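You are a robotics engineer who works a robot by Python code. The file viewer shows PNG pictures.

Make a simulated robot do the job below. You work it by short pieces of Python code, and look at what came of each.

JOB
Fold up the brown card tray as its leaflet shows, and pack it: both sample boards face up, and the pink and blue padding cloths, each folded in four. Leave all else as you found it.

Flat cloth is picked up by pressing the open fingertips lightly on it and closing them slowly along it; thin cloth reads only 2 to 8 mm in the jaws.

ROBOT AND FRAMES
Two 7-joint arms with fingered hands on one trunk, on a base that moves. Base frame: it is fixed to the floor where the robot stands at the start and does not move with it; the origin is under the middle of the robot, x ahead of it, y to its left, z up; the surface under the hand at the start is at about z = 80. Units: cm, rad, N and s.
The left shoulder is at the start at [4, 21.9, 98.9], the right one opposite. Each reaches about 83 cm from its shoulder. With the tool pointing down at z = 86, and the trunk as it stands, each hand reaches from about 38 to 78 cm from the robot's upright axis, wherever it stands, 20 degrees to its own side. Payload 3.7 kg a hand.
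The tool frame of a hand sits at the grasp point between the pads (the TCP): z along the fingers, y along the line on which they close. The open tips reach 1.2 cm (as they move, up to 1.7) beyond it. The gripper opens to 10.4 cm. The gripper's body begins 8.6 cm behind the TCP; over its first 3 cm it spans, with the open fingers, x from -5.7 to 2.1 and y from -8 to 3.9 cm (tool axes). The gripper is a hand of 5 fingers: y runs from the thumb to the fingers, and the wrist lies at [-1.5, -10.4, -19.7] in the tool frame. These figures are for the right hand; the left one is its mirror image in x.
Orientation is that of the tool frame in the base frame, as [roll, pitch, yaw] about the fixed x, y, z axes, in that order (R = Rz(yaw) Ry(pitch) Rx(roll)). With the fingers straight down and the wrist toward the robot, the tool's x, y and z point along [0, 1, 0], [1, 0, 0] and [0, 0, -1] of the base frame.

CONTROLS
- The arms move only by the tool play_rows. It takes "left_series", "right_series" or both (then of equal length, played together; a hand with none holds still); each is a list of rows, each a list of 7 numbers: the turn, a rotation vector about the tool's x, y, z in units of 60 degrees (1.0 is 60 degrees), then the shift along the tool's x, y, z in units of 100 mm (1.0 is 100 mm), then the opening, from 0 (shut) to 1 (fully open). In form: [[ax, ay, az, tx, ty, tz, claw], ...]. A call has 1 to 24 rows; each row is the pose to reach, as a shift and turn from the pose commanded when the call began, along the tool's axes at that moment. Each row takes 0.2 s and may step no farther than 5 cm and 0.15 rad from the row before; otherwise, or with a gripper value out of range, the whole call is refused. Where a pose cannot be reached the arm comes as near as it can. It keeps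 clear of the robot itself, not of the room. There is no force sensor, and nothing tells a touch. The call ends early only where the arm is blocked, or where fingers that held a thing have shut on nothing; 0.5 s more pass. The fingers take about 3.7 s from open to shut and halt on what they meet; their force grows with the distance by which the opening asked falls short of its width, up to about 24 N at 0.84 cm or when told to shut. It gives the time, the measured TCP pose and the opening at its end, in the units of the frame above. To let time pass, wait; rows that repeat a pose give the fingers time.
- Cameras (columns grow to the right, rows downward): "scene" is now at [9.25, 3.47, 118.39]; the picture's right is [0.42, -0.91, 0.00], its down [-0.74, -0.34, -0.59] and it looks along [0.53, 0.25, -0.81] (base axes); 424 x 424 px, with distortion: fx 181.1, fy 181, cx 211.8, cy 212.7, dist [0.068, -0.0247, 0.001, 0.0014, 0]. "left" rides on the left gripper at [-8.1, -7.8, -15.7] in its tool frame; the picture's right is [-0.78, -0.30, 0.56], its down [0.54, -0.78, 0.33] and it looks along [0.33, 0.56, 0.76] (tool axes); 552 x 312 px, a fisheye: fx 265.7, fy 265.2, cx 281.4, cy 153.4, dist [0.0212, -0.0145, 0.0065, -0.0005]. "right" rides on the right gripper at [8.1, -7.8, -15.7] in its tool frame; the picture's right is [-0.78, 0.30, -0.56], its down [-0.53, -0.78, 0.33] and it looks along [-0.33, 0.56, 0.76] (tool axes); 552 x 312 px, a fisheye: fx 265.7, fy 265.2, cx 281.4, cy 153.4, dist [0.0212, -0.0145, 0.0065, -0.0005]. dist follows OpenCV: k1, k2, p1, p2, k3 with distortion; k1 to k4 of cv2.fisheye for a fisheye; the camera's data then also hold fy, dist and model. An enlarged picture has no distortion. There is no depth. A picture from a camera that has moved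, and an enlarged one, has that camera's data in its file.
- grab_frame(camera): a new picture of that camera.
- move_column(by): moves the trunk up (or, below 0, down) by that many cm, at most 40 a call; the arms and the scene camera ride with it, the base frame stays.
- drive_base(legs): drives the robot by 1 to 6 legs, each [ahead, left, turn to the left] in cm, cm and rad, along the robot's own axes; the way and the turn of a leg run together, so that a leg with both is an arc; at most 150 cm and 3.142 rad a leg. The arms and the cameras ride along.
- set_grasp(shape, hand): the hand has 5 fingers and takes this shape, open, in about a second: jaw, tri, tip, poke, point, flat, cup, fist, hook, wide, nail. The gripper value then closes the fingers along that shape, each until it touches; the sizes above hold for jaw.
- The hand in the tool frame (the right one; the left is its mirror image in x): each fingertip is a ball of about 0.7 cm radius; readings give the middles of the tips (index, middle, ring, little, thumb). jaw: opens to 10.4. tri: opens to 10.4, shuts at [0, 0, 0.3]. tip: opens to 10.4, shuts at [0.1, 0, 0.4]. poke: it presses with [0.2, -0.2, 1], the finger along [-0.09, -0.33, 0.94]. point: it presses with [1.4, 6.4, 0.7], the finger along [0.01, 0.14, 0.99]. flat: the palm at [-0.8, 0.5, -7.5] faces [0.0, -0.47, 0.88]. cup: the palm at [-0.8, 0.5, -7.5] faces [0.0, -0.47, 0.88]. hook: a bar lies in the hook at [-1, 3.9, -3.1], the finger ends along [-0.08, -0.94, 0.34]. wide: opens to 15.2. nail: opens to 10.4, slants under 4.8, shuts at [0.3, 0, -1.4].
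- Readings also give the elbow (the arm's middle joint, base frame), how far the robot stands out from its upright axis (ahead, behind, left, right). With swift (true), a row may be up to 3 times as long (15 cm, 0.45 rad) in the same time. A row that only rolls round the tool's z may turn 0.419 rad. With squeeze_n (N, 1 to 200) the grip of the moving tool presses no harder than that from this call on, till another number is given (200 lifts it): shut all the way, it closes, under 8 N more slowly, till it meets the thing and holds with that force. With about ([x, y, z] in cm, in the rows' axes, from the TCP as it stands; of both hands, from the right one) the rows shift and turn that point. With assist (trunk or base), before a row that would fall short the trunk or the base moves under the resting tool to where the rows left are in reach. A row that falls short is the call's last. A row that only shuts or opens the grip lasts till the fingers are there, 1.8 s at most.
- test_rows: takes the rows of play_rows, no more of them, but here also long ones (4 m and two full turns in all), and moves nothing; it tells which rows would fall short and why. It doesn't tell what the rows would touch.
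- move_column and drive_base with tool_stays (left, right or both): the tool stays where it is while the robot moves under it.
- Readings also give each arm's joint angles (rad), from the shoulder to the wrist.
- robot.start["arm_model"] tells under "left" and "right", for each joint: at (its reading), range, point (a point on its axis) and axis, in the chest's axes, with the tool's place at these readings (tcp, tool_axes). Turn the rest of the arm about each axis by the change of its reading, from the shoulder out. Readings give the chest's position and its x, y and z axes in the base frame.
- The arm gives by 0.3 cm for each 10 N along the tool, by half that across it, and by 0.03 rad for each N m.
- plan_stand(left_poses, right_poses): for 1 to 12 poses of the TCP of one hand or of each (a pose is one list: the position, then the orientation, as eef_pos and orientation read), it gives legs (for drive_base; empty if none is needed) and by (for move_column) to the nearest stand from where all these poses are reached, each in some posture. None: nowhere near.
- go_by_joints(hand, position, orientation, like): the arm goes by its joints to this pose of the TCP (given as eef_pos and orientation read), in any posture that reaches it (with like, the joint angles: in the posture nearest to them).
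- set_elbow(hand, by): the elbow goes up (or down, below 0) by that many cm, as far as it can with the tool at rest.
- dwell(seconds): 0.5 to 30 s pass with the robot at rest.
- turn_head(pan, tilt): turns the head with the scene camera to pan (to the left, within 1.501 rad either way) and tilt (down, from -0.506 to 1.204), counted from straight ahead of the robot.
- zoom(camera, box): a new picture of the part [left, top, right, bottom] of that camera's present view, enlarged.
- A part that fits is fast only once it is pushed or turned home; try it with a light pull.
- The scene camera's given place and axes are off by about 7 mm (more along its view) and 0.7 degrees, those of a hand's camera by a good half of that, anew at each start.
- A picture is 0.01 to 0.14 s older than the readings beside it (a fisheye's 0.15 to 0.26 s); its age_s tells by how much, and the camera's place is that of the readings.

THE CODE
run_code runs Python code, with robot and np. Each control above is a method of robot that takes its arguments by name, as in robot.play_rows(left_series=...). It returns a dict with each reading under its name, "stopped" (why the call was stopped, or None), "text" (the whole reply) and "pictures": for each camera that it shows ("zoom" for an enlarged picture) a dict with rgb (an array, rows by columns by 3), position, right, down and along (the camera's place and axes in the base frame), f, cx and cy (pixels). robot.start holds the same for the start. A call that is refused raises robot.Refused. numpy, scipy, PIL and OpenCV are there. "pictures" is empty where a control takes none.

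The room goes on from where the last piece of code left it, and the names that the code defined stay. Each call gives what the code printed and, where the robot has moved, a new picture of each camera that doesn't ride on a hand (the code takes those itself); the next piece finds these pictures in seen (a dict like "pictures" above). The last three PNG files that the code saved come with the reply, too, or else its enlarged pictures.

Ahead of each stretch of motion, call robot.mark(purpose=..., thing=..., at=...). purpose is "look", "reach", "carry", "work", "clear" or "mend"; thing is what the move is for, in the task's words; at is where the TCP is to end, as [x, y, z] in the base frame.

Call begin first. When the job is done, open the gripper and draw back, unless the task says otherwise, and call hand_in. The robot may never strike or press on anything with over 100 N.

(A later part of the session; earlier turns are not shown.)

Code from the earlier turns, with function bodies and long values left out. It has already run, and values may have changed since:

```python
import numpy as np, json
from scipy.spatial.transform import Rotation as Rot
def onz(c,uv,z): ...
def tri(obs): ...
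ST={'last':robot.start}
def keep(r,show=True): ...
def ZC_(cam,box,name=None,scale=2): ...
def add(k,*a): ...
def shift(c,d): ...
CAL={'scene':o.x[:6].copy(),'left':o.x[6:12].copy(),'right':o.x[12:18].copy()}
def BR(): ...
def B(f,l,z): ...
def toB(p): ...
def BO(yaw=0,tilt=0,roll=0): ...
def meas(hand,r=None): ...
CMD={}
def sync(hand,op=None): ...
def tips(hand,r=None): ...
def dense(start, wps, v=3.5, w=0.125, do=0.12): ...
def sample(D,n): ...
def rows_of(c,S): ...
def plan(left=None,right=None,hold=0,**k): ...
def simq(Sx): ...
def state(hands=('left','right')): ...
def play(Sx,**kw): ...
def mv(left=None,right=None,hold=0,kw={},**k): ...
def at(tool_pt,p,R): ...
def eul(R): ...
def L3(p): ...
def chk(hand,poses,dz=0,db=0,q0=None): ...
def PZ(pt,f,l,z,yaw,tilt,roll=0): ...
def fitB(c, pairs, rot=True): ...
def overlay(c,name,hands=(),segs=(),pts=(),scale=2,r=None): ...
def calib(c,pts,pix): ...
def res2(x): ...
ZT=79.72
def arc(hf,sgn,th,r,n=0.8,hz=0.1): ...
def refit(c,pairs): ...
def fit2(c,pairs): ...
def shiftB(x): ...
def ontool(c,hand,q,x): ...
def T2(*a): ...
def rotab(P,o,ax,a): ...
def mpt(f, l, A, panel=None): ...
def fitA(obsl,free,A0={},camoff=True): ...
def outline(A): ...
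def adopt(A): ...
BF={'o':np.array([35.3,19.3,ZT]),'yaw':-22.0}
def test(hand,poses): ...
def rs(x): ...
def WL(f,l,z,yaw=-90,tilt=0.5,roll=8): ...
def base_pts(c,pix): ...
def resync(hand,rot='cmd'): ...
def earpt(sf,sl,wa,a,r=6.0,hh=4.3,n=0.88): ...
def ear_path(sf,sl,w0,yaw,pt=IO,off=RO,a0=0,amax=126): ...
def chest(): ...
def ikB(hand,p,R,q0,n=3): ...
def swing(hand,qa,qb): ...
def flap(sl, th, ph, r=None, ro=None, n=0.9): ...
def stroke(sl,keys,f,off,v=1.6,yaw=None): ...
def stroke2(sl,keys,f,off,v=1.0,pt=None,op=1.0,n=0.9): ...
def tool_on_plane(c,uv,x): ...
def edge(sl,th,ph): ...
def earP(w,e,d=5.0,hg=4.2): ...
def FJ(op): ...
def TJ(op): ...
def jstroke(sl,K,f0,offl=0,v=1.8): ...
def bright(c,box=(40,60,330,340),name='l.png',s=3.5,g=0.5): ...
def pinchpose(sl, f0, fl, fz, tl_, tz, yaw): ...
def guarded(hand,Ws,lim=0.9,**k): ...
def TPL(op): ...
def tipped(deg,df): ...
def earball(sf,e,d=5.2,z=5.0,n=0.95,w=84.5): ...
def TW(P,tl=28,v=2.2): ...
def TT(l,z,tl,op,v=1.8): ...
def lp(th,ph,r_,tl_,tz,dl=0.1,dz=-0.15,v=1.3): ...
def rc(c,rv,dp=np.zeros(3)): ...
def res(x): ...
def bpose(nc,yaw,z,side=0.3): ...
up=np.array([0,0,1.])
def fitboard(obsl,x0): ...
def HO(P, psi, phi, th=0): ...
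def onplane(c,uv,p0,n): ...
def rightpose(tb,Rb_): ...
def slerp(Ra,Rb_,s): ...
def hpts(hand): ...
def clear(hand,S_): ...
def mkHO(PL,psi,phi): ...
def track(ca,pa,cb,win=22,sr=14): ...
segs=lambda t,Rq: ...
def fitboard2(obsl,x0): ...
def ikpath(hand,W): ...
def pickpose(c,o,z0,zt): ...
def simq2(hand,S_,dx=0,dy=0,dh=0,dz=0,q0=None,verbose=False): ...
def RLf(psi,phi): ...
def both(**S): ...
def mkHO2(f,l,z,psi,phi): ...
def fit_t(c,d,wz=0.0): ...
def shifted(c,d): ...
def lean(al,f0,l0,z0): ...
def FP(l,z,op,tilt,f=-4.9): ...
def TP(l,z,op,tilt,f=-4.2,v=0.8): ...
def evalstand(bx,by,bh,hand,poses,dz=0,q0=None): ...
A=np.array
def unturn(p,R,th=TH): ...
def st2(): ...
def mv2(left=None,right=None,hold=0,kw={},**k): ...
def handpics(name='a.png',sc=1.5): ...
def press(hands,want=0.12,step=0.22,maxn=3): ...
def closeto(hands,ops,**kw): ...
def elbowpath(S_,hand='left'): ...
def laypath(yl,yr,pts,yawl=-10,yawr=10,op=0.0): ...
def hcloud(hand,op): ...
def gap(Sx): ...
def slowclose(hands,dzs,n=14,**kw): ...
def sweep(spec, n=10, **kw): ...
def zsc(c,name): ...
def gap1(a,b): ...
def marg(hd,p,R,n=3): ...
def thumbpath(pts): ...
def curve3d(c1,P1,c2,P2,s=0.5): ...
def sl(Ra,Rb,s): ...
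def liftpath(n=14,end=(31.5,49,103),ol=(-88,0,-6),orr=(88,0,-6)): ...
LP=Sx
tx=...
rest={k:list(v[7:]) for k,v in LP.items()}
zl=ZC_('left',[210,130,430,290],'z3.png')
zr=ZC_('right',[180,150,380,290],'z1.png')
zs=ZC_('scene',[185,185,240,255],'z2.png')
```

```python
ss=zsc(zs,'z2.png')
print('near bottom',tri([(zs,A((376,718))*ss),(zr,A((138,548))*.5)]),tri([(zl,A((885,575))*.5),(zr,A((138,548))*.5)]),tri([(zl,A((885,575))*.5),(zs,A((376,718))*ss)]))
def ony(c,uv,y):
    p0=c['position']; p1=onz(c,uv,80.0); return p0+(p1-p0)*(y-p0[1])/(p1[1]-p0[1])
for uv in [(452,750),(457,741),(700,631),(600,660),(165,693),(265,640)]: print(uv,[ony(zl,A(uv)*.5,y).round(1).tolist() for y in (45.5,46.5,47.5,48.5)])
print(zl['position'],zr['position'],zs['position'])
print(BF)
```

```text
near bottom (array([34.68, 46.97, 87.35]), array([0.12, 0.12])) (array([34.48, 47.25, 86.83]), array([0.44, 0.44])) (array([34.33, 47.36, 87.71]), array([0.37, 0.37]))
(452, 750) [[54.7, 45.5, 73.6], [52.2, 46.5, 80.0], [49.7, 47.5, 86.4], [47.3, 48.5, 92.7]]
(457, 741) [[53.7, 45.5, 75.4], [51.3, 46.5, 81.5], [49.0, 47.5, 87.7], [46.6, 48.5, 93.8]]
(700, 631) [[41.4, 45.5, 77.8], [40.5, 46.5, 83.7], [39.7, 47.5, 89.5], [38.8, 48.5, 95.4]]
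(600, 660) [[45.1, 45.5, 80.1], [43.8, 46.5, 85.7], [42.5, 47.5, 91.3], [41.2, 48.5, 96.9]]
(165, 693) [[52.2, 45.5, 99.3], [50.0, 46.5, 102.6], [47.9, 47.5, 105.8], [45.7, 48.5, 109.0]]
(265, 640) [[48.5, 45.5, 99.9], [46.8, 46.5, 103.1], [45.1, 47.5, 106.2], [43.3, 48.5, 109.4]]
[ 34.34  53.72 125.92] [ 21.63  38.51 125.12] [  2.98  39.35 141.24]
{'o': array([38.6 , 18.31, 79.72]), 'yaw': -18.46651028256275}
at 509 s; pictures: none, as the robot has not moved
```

```python
print(CAL); print(ST['last']['robot x, y, heading'],ST['last']['chest position'])
def drape(fl=3.1,fr=-6.35,l0=0.6,sR=22.9,sL=20.2,tl=18,tr=-12,zend=2.8):
    d=sR-sL; lf=l0-11.8
    W=[] # (lR,zR,lL,zL,tilt fraction,roll,v)
    W.append((l0+0.8,sR+8.5,l0+0.8,sL+8.5,0,-5,3.0))
    W.append((l0+0.6,sR+1.4,l0+0.6,sL+1.4,0,-5,2.5))
    W.append((l0-1.5,sR-0.3,l0-1.5,sL-0.3,0,-5,1.5))
    W.append((l0-9.8,sR-8.8,l0-9.8,sL-8.8,0,-4,2.0))
    rR=sR-12.25-0.5; rL=sL-12.25-0.4
    for a,k in ((78,0.1),(55,0.4),(33,0.75)):
        c,s=np.cos(np.radians(a)),np.sin(np.radians(a)); W.append((lf+rR*c,1.0+rR*s,lf+rL*c,1.2+rL*s,k,-4*(1-k),1.6))
    W.append((l0-(24.5-sR)-0.2,zend,l0-(24.5-sL)-0.2,zend,1,0,1.3))
    L=[(B(fl,w[2],w[3]),BO(-90,tl*w[4],w[5]),0,w[6]) for w in W]; R=[(B(fr,w[0],w[1]),BO(90,tr*w[4],w[5]),0,w[6]) for w in W]
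    return L,R
for tl,tr in ((8,-8),(18,-12),(25,-20),(25,0)):
    L,Rw=drape(tl=tl,tr=tr); print(tl,tr,gap({'left':[w[:3] for w in L],'right':[w[:3] for w in Rw]}))
    for st in [(-7.87,37.95,-0.45),(-9,22,-0.25),(-9,15,-0.15),(-7,10,-0.1),(-9,26,-0.35)]:
        print('  ',st,evalstand(*st,'left',[w[:2] for w in L]),'|',evalstand(*st,'right',[w[:2] for w in Rw]))
```

```text
{'scene': array([ 0.55, -0.82, -0.58, -0.  ,  0.  , -0.  ]), 'left': array([-0.21,  0.12, -0.29, -0.  , -0.  ,  0.  ]), 'right': array([ 0.18,  0.25, -0.32, -0.  ,  0.  , -0.  ])}
[-7.87, 37.95, 0.21] [-7.59, 37.65, 120.0]
8 -8 [2.4, 2.4, 2.4, 2.2, 2.4, 2.2, 1.5, 0.9]
   (-7.87, 37.95, -0.45) 0.54 0.64 0.67 0.49 0.47 0.57 0.63 0.65 pole 61 | 0.63 0.74 0.75 0.79 0.81 0.81 0.80 0.73
   (-9, 22, -0.25) 0.44 0.54 0.58 0.70 0.68 0.75 0.79 0.79 pole 61 | 0.60 0.64 0.67 0.54 0.58 0.69 0.69 0.61
   (-9, 15, -0.15) 0.37 0.48 0.52 0.70 0.73 0.72 0.73 0.75 pole 62 | 0.52 0.56 0.63 0.49 0.53 0.67 0.62 0.54
   (-7, 10, -0.1) 0.35 0.46 0.51 0.70 0.72 0.72 0.72 0.73 pole 62 | 0.45 0.48 0.55 0.44 0.48 0.64 0.55 0.47
   (-9, 26, -0.35) 0.48 0.58 0.62 0.73 0.71 0.78 0.83 0.83 pole 61 | 0.58 0.63 0.69 0.63 0.67 0.76 0.67 0.59
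18 -12 [2.4, 2.4, 2.4, 2.2, 2.3, 2.2, 1.8, 1.0]
   (-7.87, 37.95, -0.45) 0.54 0.64 0.67 0.49 0.48 0.59 0.66 0.66 pole 59 | 0.63 0.74 0.75 0.79 0.81 0.79 0.78 0.70
   (-9, 22, -0.25) 0.44 0.54 0.58 0.70 0.68 0.76 0.80 0.78 pole 60 | 0.60 0.64 0.67 0.54 0.58 0.70 0.66 0.57
   (-9, 15, -0.15) 0.37 0.48 0.52 0.70 0.73 0.73 0.72 0.69 pole 62 | 0.52 0.56 0.63 0.49 0.54 0.68 0.59 0.50
   (-7, 10, -0.1) 0.35 0.46 0.51 0.70 0.73 0.72 0.70 0.66 pole 62 | 0.45 0.48 0.55 0.44 0.49 0.65 0.52 0.43
   (-9, 26, -0.35) 0.48 0.58 0.62 0.73 0.71 0.80 0.84 0.83 pole 59 | 0.58 0.63 0.69 0.63 0.67 0.77 0.64 0.55
25 -20 [2.4, 2.4, 2.4, 2.2, 2.3, 2.2, 1.9, 1.1]
   (-7.87, 37.95, -0.45) 0.54 0.64 0.67 0.49 0.48 0.61 0.66 0.64 pole 58 | 0.63 0.74 0.75 0.79 0.80 0.77 0.73 0.63
   (-9, 22, -0.25) 0.44 0.54 0.58 0.70 0.68 0.77 0.79 0.74 pole 60 | 0.60 0.64 0.67 0.54 0.58 0.72 0.60 0.48
   (-9, 15, -0.15) 0.37 0.48 0.52 0.70 0.73 0.72 0.69 0.63 pole 62 | 0.52 0.56 0.63 0.49 0.54 0.69 0.52 0.40
   (-7, 10, -0.1) 0.35 0.46 0.51 0.70 0.73 0.71 0.67 0.60 pole 62 | 0.45 0.48 0.55 0.44 0.49 0.61 0.45 0.33
   (-9, 26, -0.35) 0.48 0.58 0.62 0.73 0.72 0.80 0.83 0.80 pole 59 | 0.58 0.63 0.69 0.63 0.67 0.74 0.58 0.46
25 0 [2.4, 2.4, 2.4, 2.2, 2.3, 2.1, 1.6, 1.2]
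   (-7.87, 37.95, -0.45) 0.54 0.64 0.67 0.49 0.48 0.61 0.66 0.64 pole 58 | 0.63 0.74 0.75 0.79 0.82 0.83 0.84 0.77
   (-9, 22, -0.25) 0.44 0.54 0.58 0.70 0.68 0.77 0.79 0.74 pole 60 | 0.60 0.64 0.67 0.54 0.58 0.67 0.75 0.68
   (-9, 15, -0.15) 0.37 0.48 0.52 0.70 0.73 0.72 0.69 0.63 pole 62 | 0.52 0.56 0.63 0.49 0.53 0.65 0.68 0.62
   (-7, 10, -0.1) 0.35 0.46 0.51 0.70 0.73 0.71 0.67 0.60 pole 62 | 0.45 0.48 0.55 0.44 0.48 0.61 0.61 0.56
   (-9, 26, -0.35) 0.48 0.58 0.62 0.73 0.72 0.80 0.83 0.80 pole 59 | 0.58 0.63 0.69 0.63 0.67 0.75 0.72 0.65
at 509 s; pictures: none, as the robot has not moved
```

```python
st=(-7.5,28.5,-0.2); L,Rw=drape(tl=22,tr=-15)
print(evalstand(*st,'left',[w[:2] for w in L]),'|',evalstand(*st,'right',[w[:2] for w in Rw]))
x0,y0,h0=ST['last']['robot x, y, heading']
def tobase(p,R,st,cur):
    Rz=Rot.from_euler('z',cur[2]-st[2]).as_matrix(); return A([cur[0],cur[1],0])+Rz@(p-A([st[0],st[1],0])),Rz@R
def leg_to(st,cur):
    dh=st[2]-cur[2]; d=Rot.from_euler('z',-cur[2]).as_matrix()[:2,:2]@(A(st[:2])-A(cur[:2]))
    if abs(dh)>1e-4:
        M=A([[np.sin(dh),-(1-np.cos(dh))],[1-np.cos(dh),np.sin(dh)]])/dh; d=np.linalg.solve(M,d)
    return [float(d[0]),float(d[1]),float(dh)]
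pL,RL=tobase(L[0][0]+up*1.2,L[0][1],st,(x0,y0,h0)); pR,RR=tobase(Rw[0][0]+up*1.2,Rw[0][1],st,(x0,y0,h0)); print(pL,pR,leg_to(st,(x0,y0,h0)))
Sx=plan(left=[(pL,RL,0)],right=[(pR,RR,0)],v=1.5); print(gap(Sx)); simq(Sx)
print(robot.test_rows(left_series=rows_of(CMD['left'],Sx['left']),right_series=rows_of(CMD['right'],Sx['right']))['text'][:60])
```

```text
0.47 0.57 0.60 0.43 0.42 0.53 0.58 0.57 pole 59 | 0.62 0.56 0.51 0.44 0.48 0.57 0.68 0.80
[ 41.44  48.65 109.62] [ 32.03  47.82 112.32] [0.32501726834155603, -9.518259397790837, -0.41000000000000003]
[2.2, 2.4]
left 2 min margin 0.53 at 1 [ 1.6   0.34 -1.3   1.19  2.02 -1.45 -0.78]
right 2 min margin 0.56 at 0 [ 1.67  0.5  -1.29  1.85  1.72 -1.21 -0.09]
every row is in reach
left fingertips at the last pose, as n
at 509 s; pictures: scene
```

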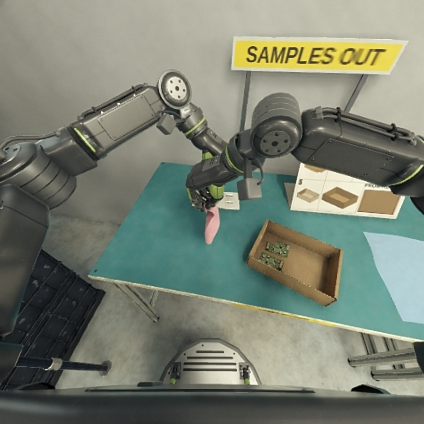

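```python
robot.mark(purpose='carry',thing='pink padding cloth',at=[float(x) for x in L[0][0]])
play(Sx)
r=keep(robot.drive_base(legs=[leg_to(st,(x0,y0,h0))])); print(r['stopped'],r['robot x, y, heading'])
for hd in ('left','right'): sync(hd); resync(hd,rot='meas')
state()
a,b=handpics('a.png',1.6); z2=ZC_('scene',[140,150,300,310],'z2.png')
```

```text
None [-7.55, 28.45, -0.203]
left resync [-0.02  0.1   0.02]
right resync [-0.04  0.14  0.05]
left t 512.2 B [ 3.07  1.33 29.84] dev [ 0.02 -0.1  -0.02] rot [0. 0. 0.] w 0.0 q [ 1.63  0.34 -1.35  1.2   2.05 -1.42 -0.78]
   tips tool [[-0.62, 0.21, 0.43], [1.1, 0.2, 0.38], [2.84, 0.06, -0.05], [0.13, -0.79, 0.43]] B [[2.42, 1.12, 29.46], [4.13, 1.13, 29.36], [3.16, 2.12, 29.41]]
right t 512.2 B [-6.29  1.47 32.63] dev [ 0.04 -0.14 -0.05] rot [0. 0. 0.] w 0.26 q [ 1.67  0.51 -1.29  1.86  1.72 -1.21 -0.08]
   tips tool [[0.77, 0.86, 0.43], [-1.17, 0.77, 0.3], [-2.71, 0.27, 0.02], [-0.16, -0.27, 0.18]] B [[-7.01, 2.34, 32.14], [-5.09, 2.24, 32.44], [-6.11, 1.2, 32.46]]
at 514 s; pictures: scene, a.png, z2.png
```

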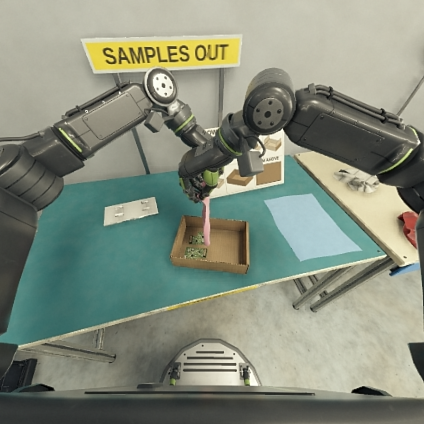

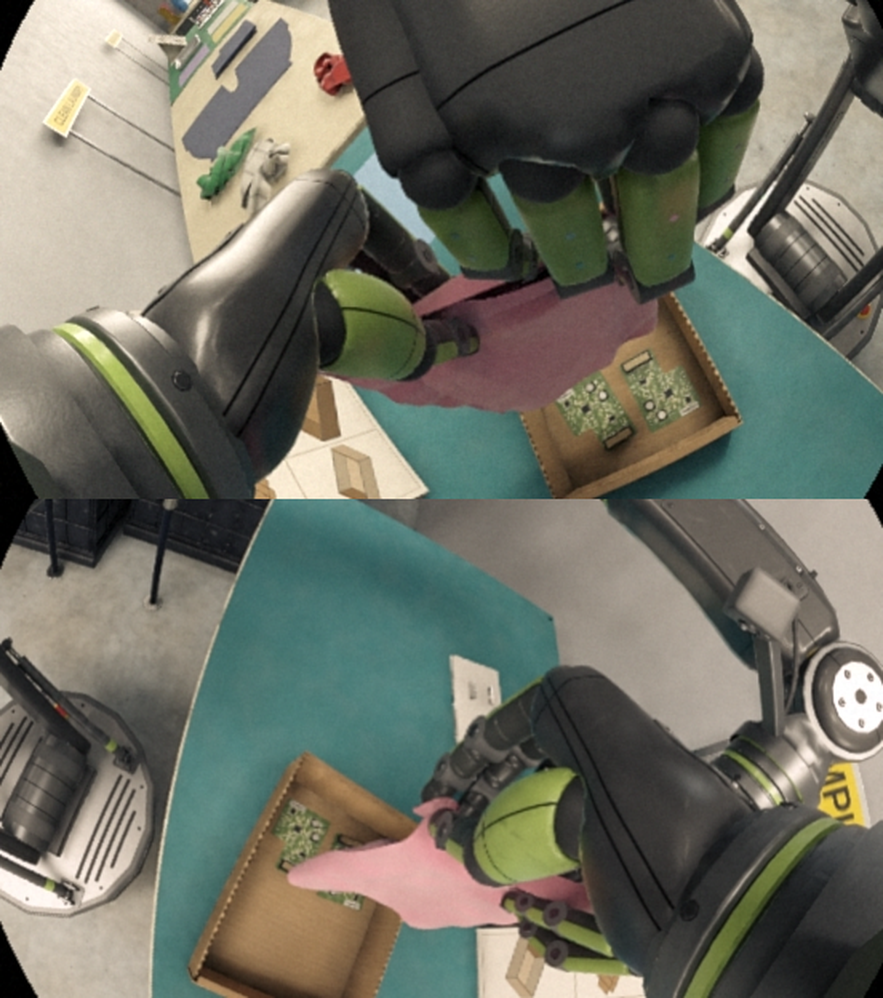

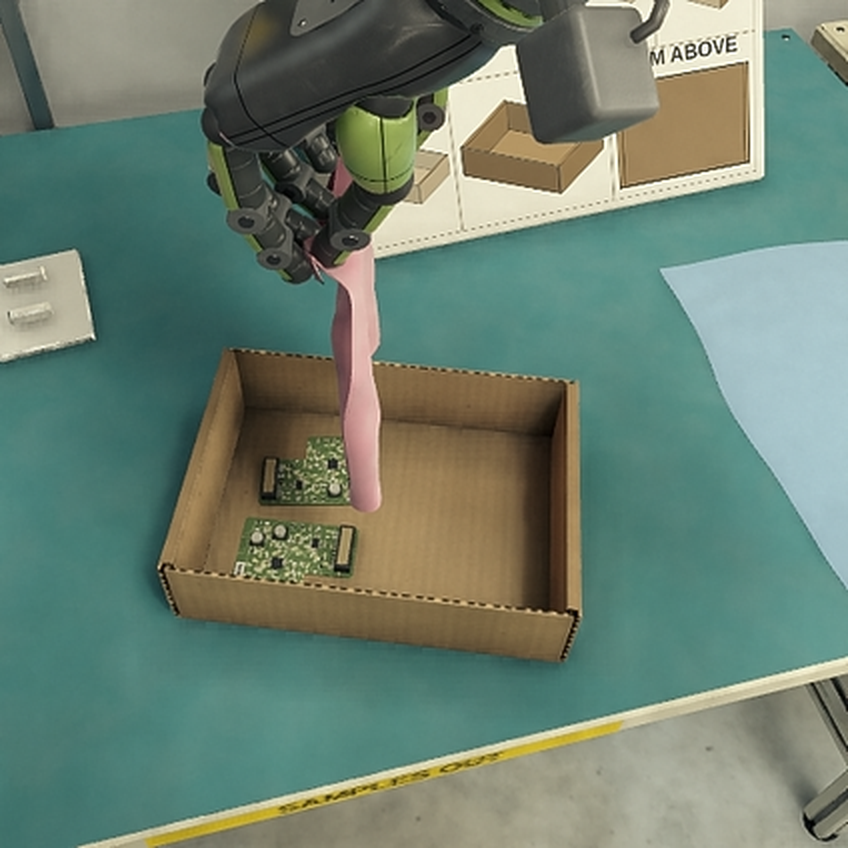

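```python
zl=ZC_('left',[230,140,480,312],'z3.png'); zr=ZC_('right',[110,140,330,312],'z1.png')
sz=zsc(z2,'z2.png')
for nm,uv in [('far left top',(226,350)),('far right top',(578,382)),('near left top',(162,566)),('near right top',(580,613))]:
    print(nm,toB(onz(z2,A(uv)*sz,ZT+7)))
print('bottom near',[ (toB(p),e) for p,e in [tri([(z2,A((367,511))*sz),(b,A((288/1.6,(878-499)/1.6)))])]])
```

```text
far left top [ 8.28 12.48  7.  ]
far right top [  8.46 -13.11   7.  ]
near left top [-9.24 12.45  7.  ]
near right top [ -9.18 -13.06   7.  ]
bottom near [(array([-5.08, -0.01,  8.93]), array([0.29, 0.29]))]
at 514 s; pictures: z3.png, z1.png
```

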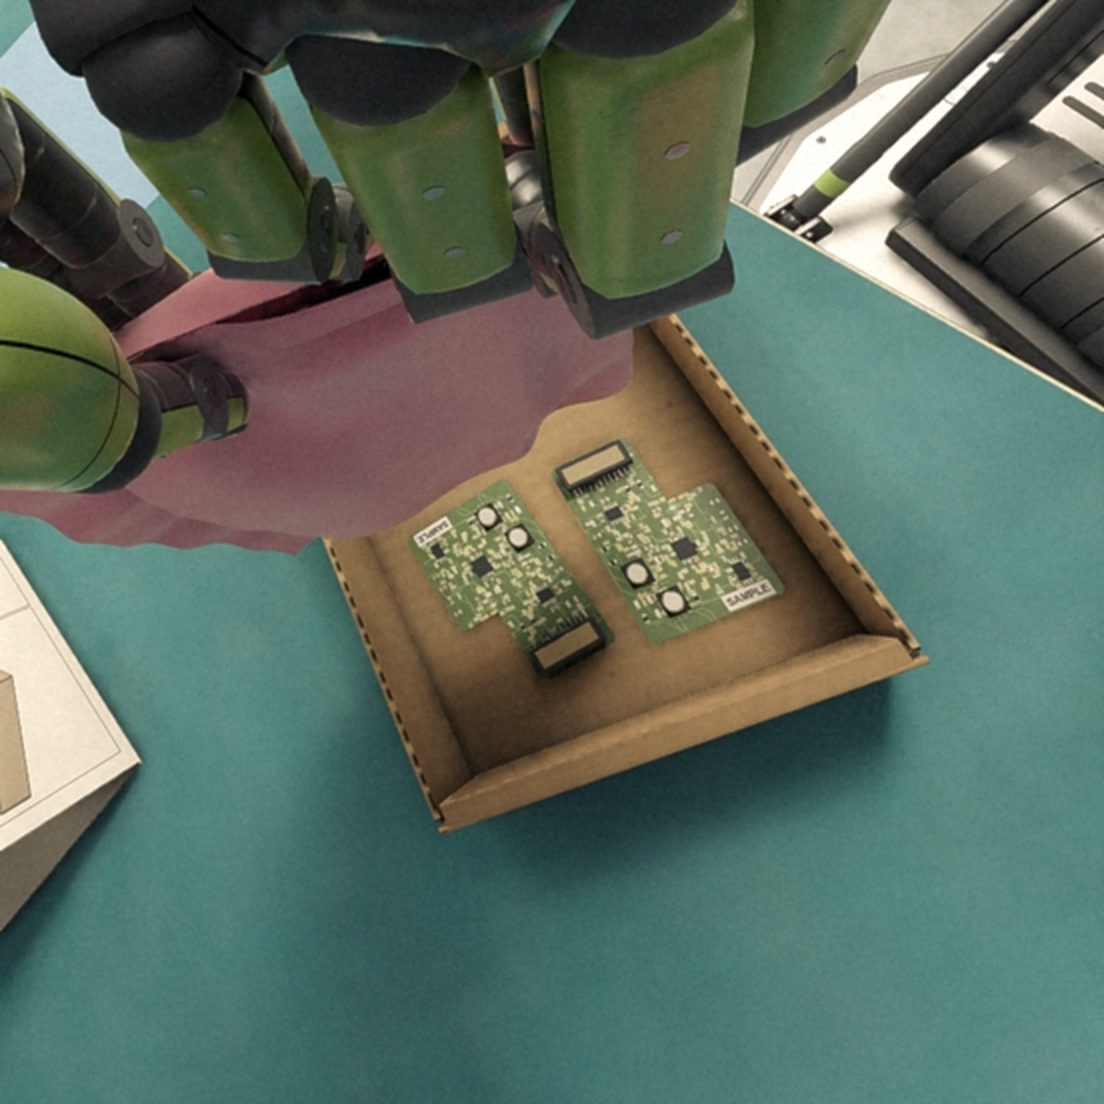

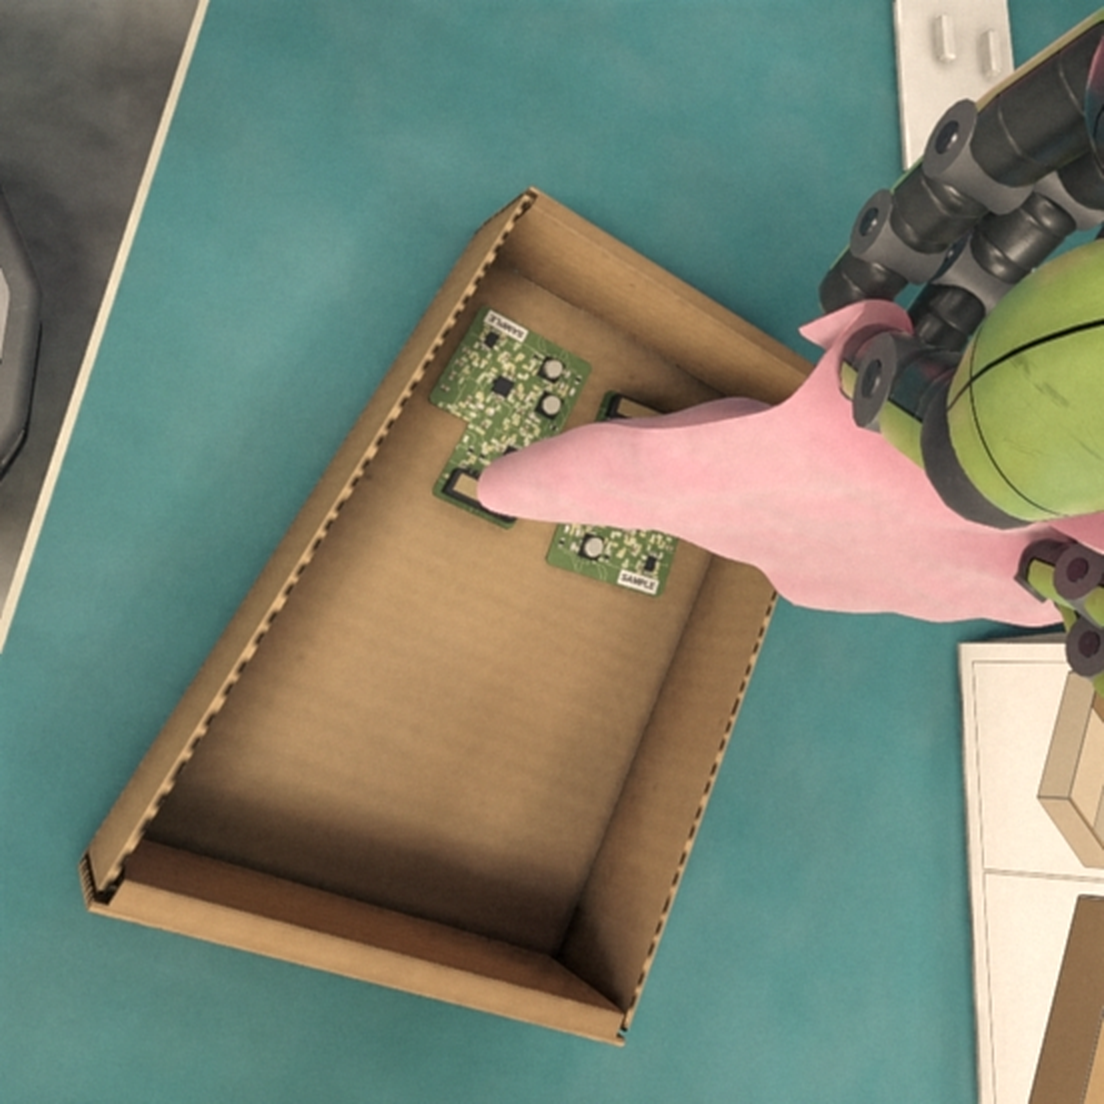

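```python
def onl(c,uv,l):
    p0=toB(c['position']); p1=toB(onz(c,uv,80.0)); return p0+(p1-p0)*(l-p0[1])/(p1[1]-p0[1])
p,e=tri([(zl,A((630,385))*.5),(zr,A((479,492))*.5)]); print('near bottom',toB(p),e)
for nm,uv in [('far corner top layer',(295,554)),('far corner lower',(322,537)),('mid',(525,455)),('far edge',(150,548)),('far edge2',(40,520))]:
    print(nm,[onl(zl,A(uv)*.5,l).round(1).tolist() for l in (-0.5,0.5,1.5,2.5)], 'z=9.5',toB(onz(zl,A(uv)*.5,ZT+9.5)))
print('right cam: far edge',[toB(onz(zr,A(uv)*.5,ZT+z)) for uv,z in (((778,597),9.5),((778,597),12),((900,612),18))])
for nm,c,uv in [('FL',zl,(443,828)),('NL',zl,(925,660)),('NL',zr,(532,189)),('NR',zr,(90,905)),('FR',zr,(623,1043))]: print(nm,toB(onz(c,A(uv)*.5,ZT+7)))
for nm,c,uv in [('b1',zl,(553,468)),('b1',zl,(627,437)),('b2',zl,(410,532)),('b2',zl,(507,479))]: print(nm,toB(onz(c,A(uv)*.5,ZT+0.3)))
```

```text
near bottom [-5.31  1.05  8.12] [0.41 0.41]
far corner top layer [[14.6, -0.5, -3.4], [12.8, 0.5, 1.7], [10.9, 1.5, 6.8], [9.1, 2.5, 11.9]] z=9.5 [9.94 2.04 9.5 ]
far corner lower [[12.3, -0.5, -2.3], [10.7, 0.5, 2.7], [9.1, 1.5, 7.7], [7.5, 2.5, 12.6]] z=9.5 [8.5  1.87 9.5 ]
mid [[0.4, -0.5, -5.3], [0.0, 0.5, -0.0], [-0.4, 1.5, 5.2], [-0.8, 2.5, 10.5]] z=9.5 [-0.73  2.31  9.5 ]
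far edge [[15.8, -0.5, 11.1], [13.9, 0.5, 14.7], [11.9, 1.5, 18.3], [9.9, 2.5, 21.9]] z=9.5 [16.73 -0.95  9.5 ]
far edge2 [[14.7, -0.5, 20.6], [12.8, 0.5, 23.3], [11.0, 1.5, 25.9], [9.1, 2.5, 28.5]] z=9.5 [22.51 -4.72  9.5 ]
right cam: far edge [array([7.67, 1.93, 9.5 ]), array([ 6.15,  1.38, 12.  ]), array([ 7.37,  1.44, 18.  ])]
FL [ 9.05 12.82  7.  ]
NL [-8.66 12.79  7.  ]
NL [-8.84 12.48  7.  ]
NR [ -8.86 -13.08   7.  ]
FR [  9.2  -13.07   7.  ]
b1 [-0.89  1.65  0.3 ]
b1 [-4.61  1.75  0.3 ]
b2 [6.96 1.61 0.3 ]
b2 [1.33 1.23 0.3 ]
at 514 s; pictures: none, as the robot has not moved
```

```python
L=[(B(1.5,1.2,28.6),BO(-90,0,-5),0,1.2),(B(1.5,1.2,22.3),BO(-90,0,-5),0,2.0)]
Rw=[(B(-7.6,1.2,32.2),BO(90,0,-5),0,1.2),(B(-7.6,1.2,25.9),BO(90,0,-5),0,2.0)]
Sx=plan(left=L,right=Rw); print(gap(Sx),[round(np.linalg.norm(a[0]-b[0]),2) for a,b in zip(Sx['left'],Sx['right'])])
robot.mark(purpose='carry',thing='pink padding cloth',at=[float(x) for x in L[-1][0]])
play(Sx); state()
zl=ZC_('left',[230,140,480,312],'z3.png'); zr=ZC_('right',[110,140,330,312],'z1.png'); z2=ZC_('scene',[160,180,265,285],'z2.png')
```

```text
[2.1, 1.9, 1.8, 1.8, 1.7] [np.float64(9.95), np.float64(9.58), np.float64(9.65), np.float64(9.72), np.float64(9.79)]
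left t 515.8 B [ 1.54  1.16 22.25] dev [ 0.04 -0.04 -0.05] rot [-0.09  0.04 -0.15] w 0.0 q [ 1.5   0.4  -1.4   1.33  1.98 -1.28 -0.79]
   tips tool [[-0.62, 0.21, 0.43], [1.1, 0.2, 0.38], [2.84, 0.06, -0.05], [0.13, -0.79, 0.43]] B [[0.88, 0.95, 21.88], [2.6, 0.95, 21.78], [1.63, 1.94, 21.81]]
right t 515.8 B [-7.53  1.2  25.82] dev [ 0.07  0.   -0.08] rot [ 0.21  0.02 -0.11] w 0.26 q [ 1.55  0.56 -1.36  1.98  1.57 -1.11 -0.04]
   tips tool [[0.77, 0.86, 0.43], [-1.17, 0.77, 0.3], [-2.71, 0.27, 0.02], [-0.16, -0.27, 0.18]] B [[-8.26, 2.07, 25.33], [-6.34, 1.97, 25.63], [-7.36, 0.93, 25.65]]
at 517 s; pictures: scene, z3.png, z1.png, z2.png
```

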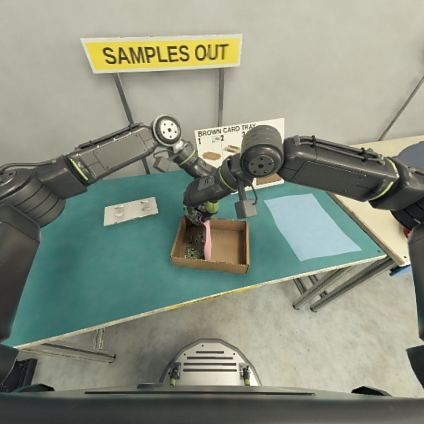

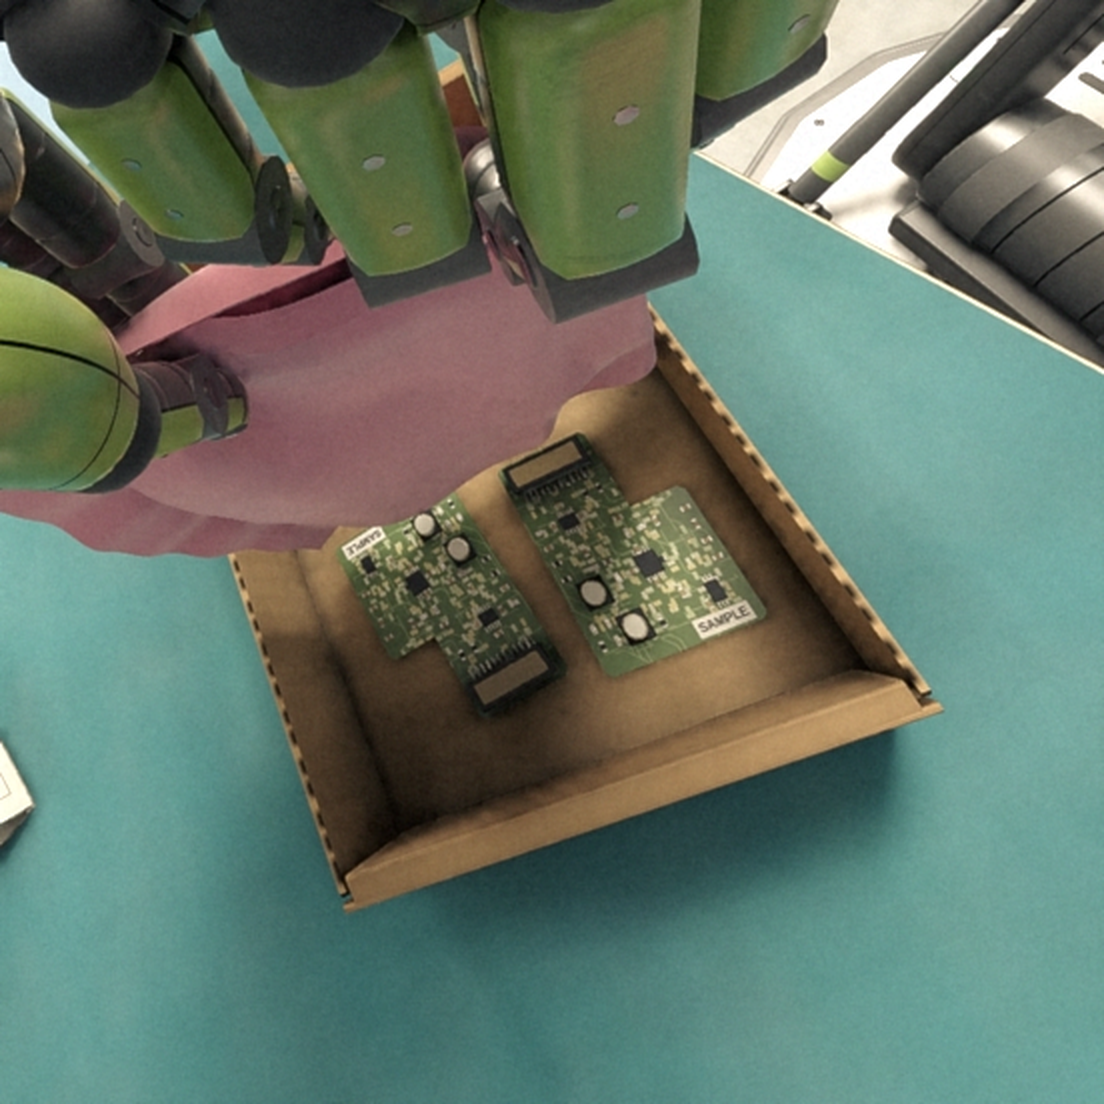

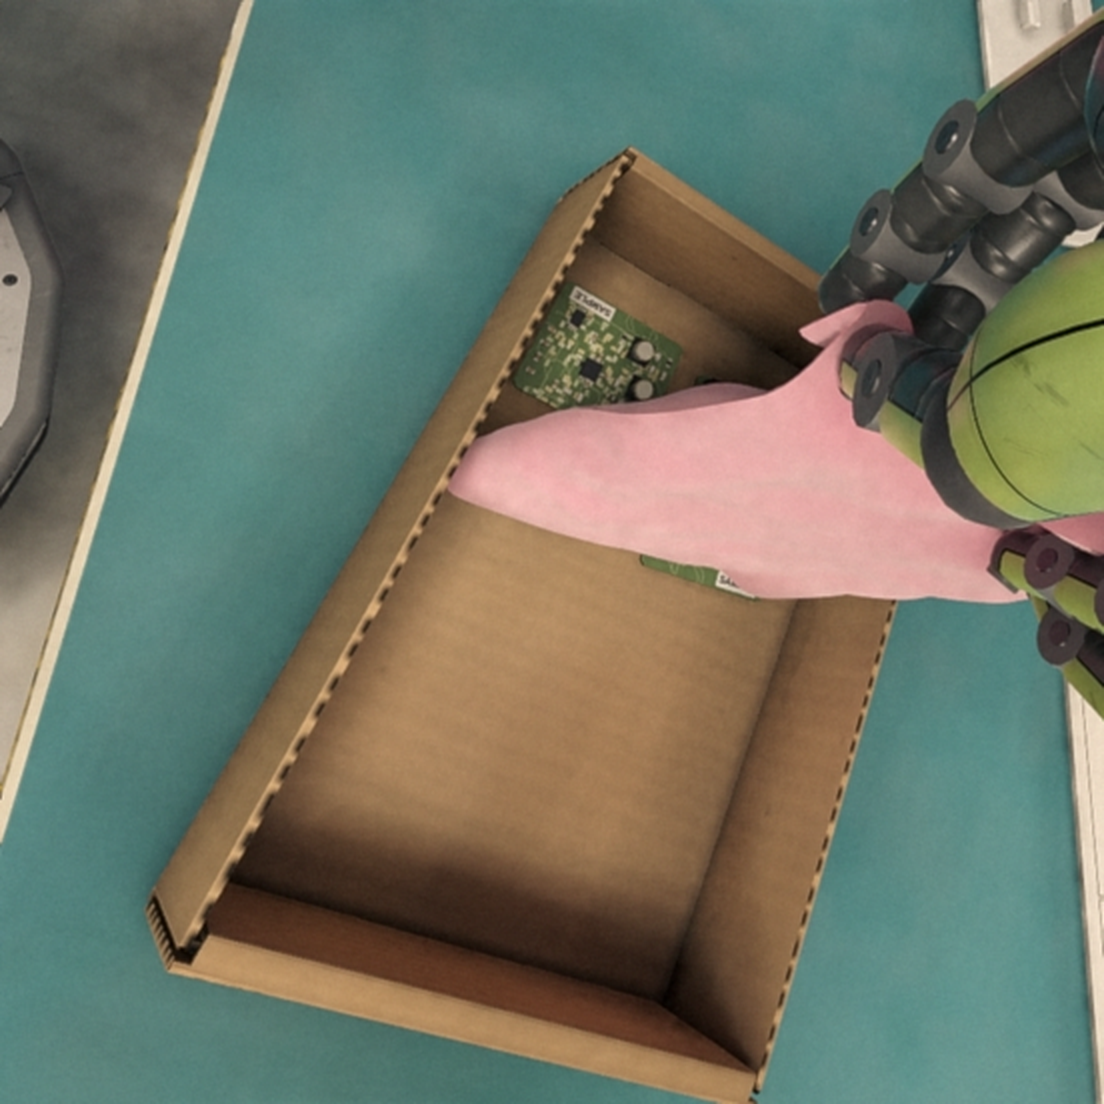

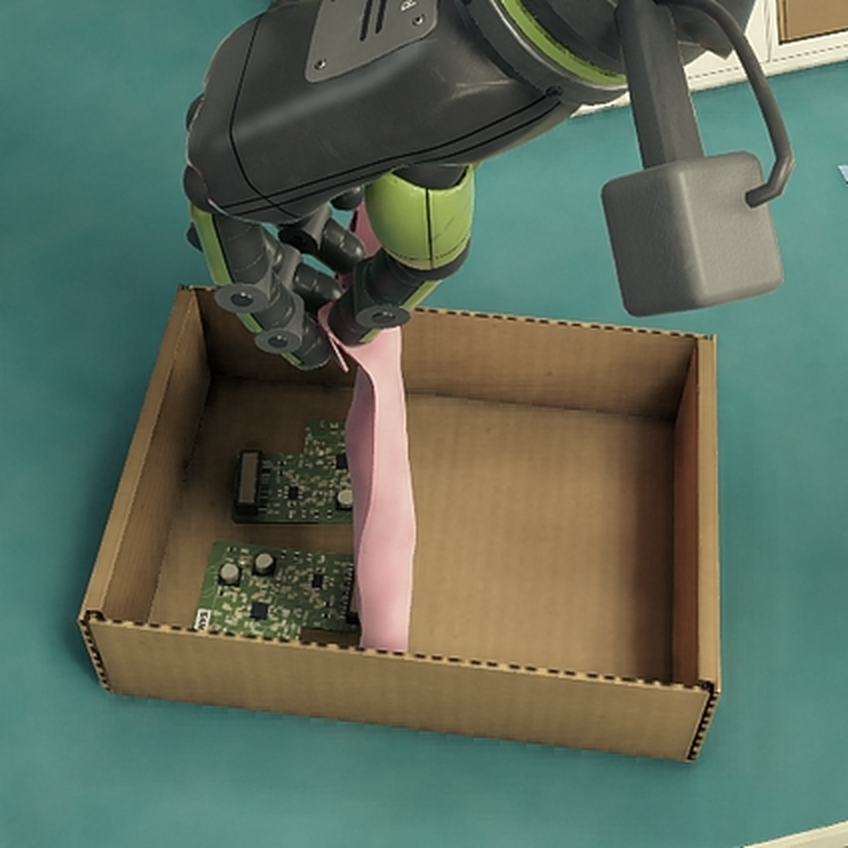

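```python
for nm,uv in [('near',(655,365)),('mid',(545,440)),('far lower',(340,528)),('far top',(322,548)),('edge',(200,557)),('edge2',(80,545))]:
    print(nm,[toB(onz(zl,A(uv)*.5,ZT+z)).round(1).tolist() for z in (1,2,3,7,12)])
```

```text
near [[-8.4, 0.7, 1.0], [-8.3, 0.9, 2.0], [-8.2, 1.1, 3.0], [-7.8, 2.0, 7.0], [-7.4, 3.1, 12.0]]
mid [[-3.2, 1.5, 1.0], [-3.2, 1.7, 2.0], [-3.3, 1.9, 3.0], [-3.5, 2.7, 7.0], [-3.8, 3.7, 12.0]]
far lower [[6.3, 1.2, 1.0], [6.0, 1.4, 2.0], [5.7, 1.6, 3.0], [4.5, 2.5, 7.0], [3.0, 3.5, 12.0]]
far top [[7.4, 1.6, 1.0], [7.1, 1.8, 2.0], [6.8, 2.0, 3.0], [5.5, 2.8, 7.0], [3.8, 3.8, 12.0]]
edge [[13.3, -0.3, 1.0], [12.8, -0.0, 2.0], [12.3, 0.2, 3.0], [10.3, 1.2, 7.0], [7.9, 2.5, 12.0]]
edge2 [[19.6, -3.4, 1.0], [18.9, -3.1, 2.0], [18.3, -2.7, 3.0], [15.7, -1.4, 7.0], [12.4, 0.2, 12.0]]
at 517 s; pictures: none, as the robot has not moved
```

```python
def drape2(fl,fr,l0,sR,sL,tl=22,tr=-15,zend=2.8,df=0.7):
    lf=l0-11.8; W=[]
    W.append((l0-0.2,sR+0.2,l0-0.2,sL+0.2,0,-5,1.3,0))
    W.append((l0-2.5,sR-1.2,l0-2.5,sL-1.2,0,-5,1.4,0))
    W.append((l0-10.0,sR-9.0,l0-10.0,sL-9.0,0,-5,1.8,0.3))
    rR=sR-12.25-0.5; rL=sL-12.25-0.4
    for a,k in ((80,0.1),(56,0.4),(33,0.75)):
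        c,s=np.cos(np.radians(a)),np.sin(np.radians(a)); W.append((lf+rR*c,1.0+rR*s,lf+rL*c,1.2+rL*s,k,-5+3*k,1.6,0.5+0.5*k))
    W.append((l0-(24.5-sR)-0.2,zend,l0-(24.5-sL)-0.2,zend,1,-2,1.3,1))
    L=[(B(fl+df*w[7],w[2],w[3]),BO(-90,tl*w[4],w[5]),0,w[6]) for w in W]; R=[(B(fr+df*w[7],w[0],w[1]),BO(90,tr*w[4],w[5]),0,w[6]) for w in W]
    return L,R
def pairplan(L,R,c=None):
    # both hands through their waypoints in step
    S={'left':[],'right':[]}; prev={'left':CMD['left'],'right':CMD['right']} if c is None else c
    for a,b in zip(L,R):
        n=1
        for hd,w in (('left',a),('right',b)):
            n=max(n,np.linalg.norm(w[0]-prev[hd][0])/w[3],Rot.from_matrix(w[1]@prev[hd][1].T).magnitude()/0.12,abs(w[2]-prev[hd][2])/0.055)
        n=int(np.ceil(n-0.25))
        for hd,w in (('left',a),('right',b)):
            p,Rm,o=prev[hd][:3]; S[hd]+=[(p+(w[0]-p)*s,sl(Rm,w[1],s),o+(w[2]-o)*s) for s in np.linspace(1/n,1,n)]
        prev={'left':a,'right':b}
    return S
DL,DR=drape2(1.85,-7.25,0.8,23.8,20.2)
Sx=pairplan(DL,DR); print(gap(Sx)); simq(Sx); print([round(float(np.linalg.norm(a[0]-b[0])),1) for a,b in zip(Sx['left'],Sx['right'])])
S1=pairplan(DL[:4],DR[:4])
tx=robot.test_rows(left_series=rows_of(CMD['left'],Sx['left']),right_series=rows_of(CMD['right'],Sx['right']))['text']; print(len(Sx['left']),tx[:60])
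if tx.startswith('every'):
    robot.mark(purpose='work',thing='pink padding cloth: second fold, in the tray',at=[float(x) for x in DL[-1][0]])
    play(S1); state()
    a,b=handpics('a.png',1.6); z2=ZC_('scene',[160,180,265,285],'z2.png')
```

```text
[1.7, 1.7, 1.7, 1.7, 1.7, 1.7, 1.7, 1.7, 1.7, 1.7, 1.8, 1.8, 1.9, 2.0, 2.0, 2.1, 2.0, 1.9, 1.9, 1.8, 1.6, 1.4]
left 22 min margin 0.46 at 11 [ 0.86  0.22 -0.96  1.    1.8  -1.16 -1.37]
right 22 min margin 0.39 at 9 [ 1.1   0.4  -1.48  1.69  1.16 -1.14 -0.19]
[9.8, 9.8, 9.8, 9.8, 9.8, 9.8, 9.8, 9.8, 9.8, 9.8, 9.7, 9.7, 9.7, 9.7, 9.7, 9.7, 9.7, 9.7, 9.7, 9.7, 9.7, 9.8]
22 every row is in reach
left fingertips at the last pose, as n
left t 520.9 B [ 2.24 -9.7   8.66] dev [ 0.01 -0.01  0.02] rot [-0.12  0.17 -0.36] w 0.0 q [ 1.26  0.1  -1.46  1.06  1.84 -1.06 -0.89]
   tips tool [[-0.62, 0.21, 0.43], [1.1, 0.2, 0.38], [2.84, 0.06, -0.05], [0.13, -0.79, 0.43]] B [[1.59, -9.92, 8.29], [3.31, -9.93, 8.2], [2.34, -8.93, 8.19]]
right t 520.9 B [-6.8  -9.06 11.87] dev [ 0.06  0.02 -0.01] rot [-0.19  0.11 -0.04] w 0.26 q [ 1.26  0.87 -1.49  2.06  1.43 -0.92 -0.33]
   tips tool [[0.77, 0.86, 0.43], [-1.17, 0.77, 0.3], [-2.71, 0.27, 0.02], [-0.16, -0.27, 0.18]] B [[-7.54, -8.22, 11.35], [-5.61, -8.3, 11.64], [-6.63, -9.34, 11.71]]
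at 521 s; pictures: scene, a.png, z2.png
```

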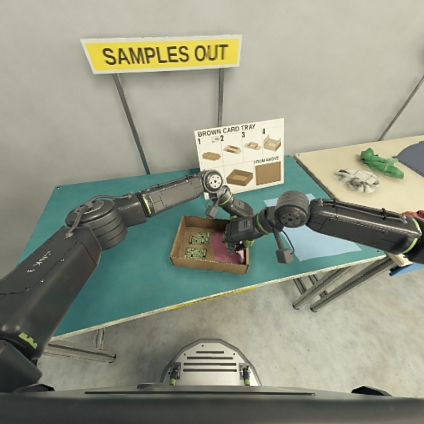

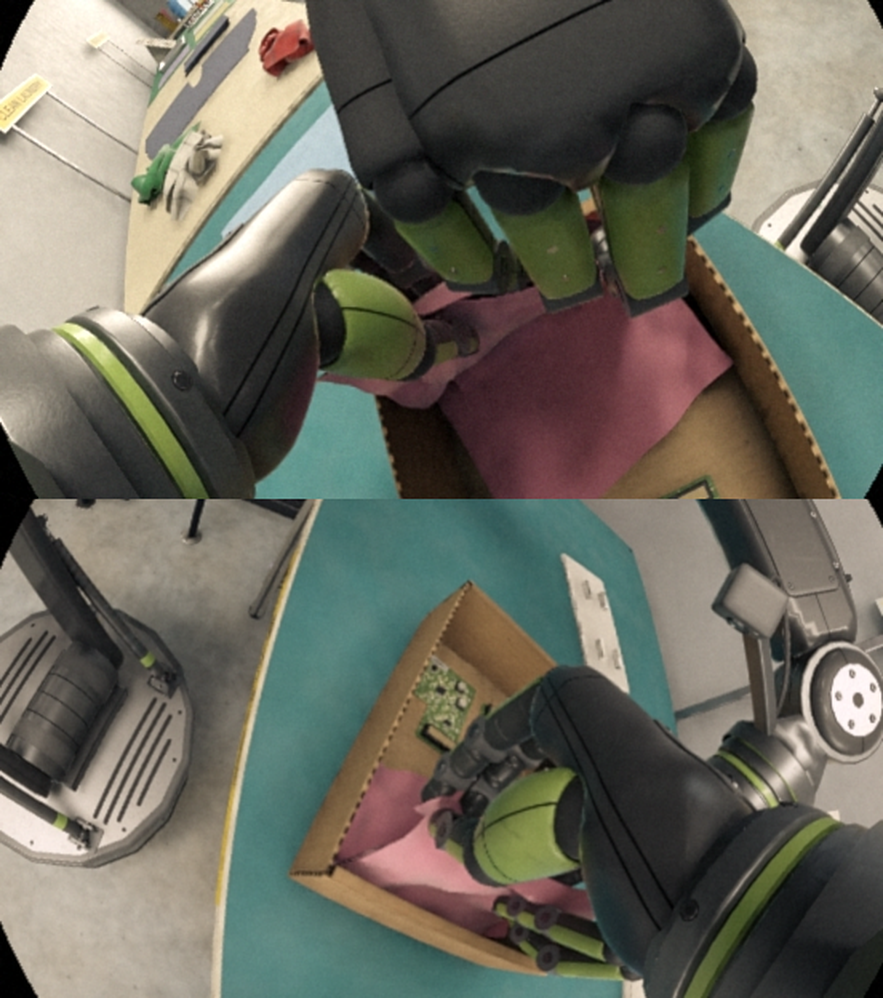

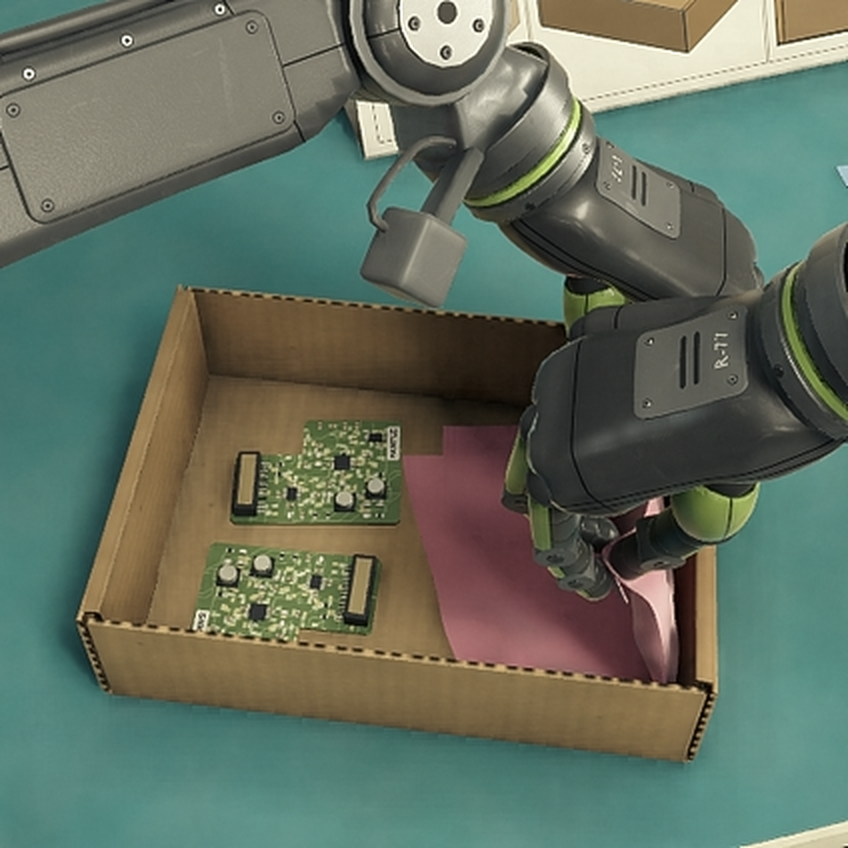

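```python
sz=zsc(z2,'z2.png')
for nm,uv in [('lower far',(402,457)),('top far',(443,426)),('edge',(433,580)),('edge near',(453,657)),('board',(400,421)),('board',(400,523))]: print(nm,toB(onz(z2,A(uv)*sz,ZT+0.35)))
for nm,uv in [('near corner',(733/1.6,363/1.6)),('edge',(670/1.6,430/1.6)),('edge',(600/1.6,495/1.6)),('crease',(690/1.6,310/1.6)),('far side',(490/1.6,495/1.6)),('far side',(440/1.6,405/1.6))]: print(nm,toB(onz(a,uv,ZT+0.4)))
zl=ZC_('left',[200,140,480,312],'z3.png'); zr=ZC_('right',[190,150,380,312],'z1.png')
```

```text
lower far [4.41 1.21 0.35]
top far [ 6.51 -0.6   0.35]
edge [-2.18 -1.1   0.35]
edge near [-5.91 -2.44  0.35]
board [6.55 1.59 0.35]
board [0.66 0.82 0.35]
near corner [-8.53 -3.12  0.4 ]
edge [-3.82 -1.63  0.4 ]
edge [1.07 0.04 0.4 ]
crease [-7.92 -7.03  0.4 ]
far side [ 7.3  -2.29  0.4 ]
far side [ 8.72 -9.03  0.4 ]
at 521 s; pictures: z3.png, z1.png
```

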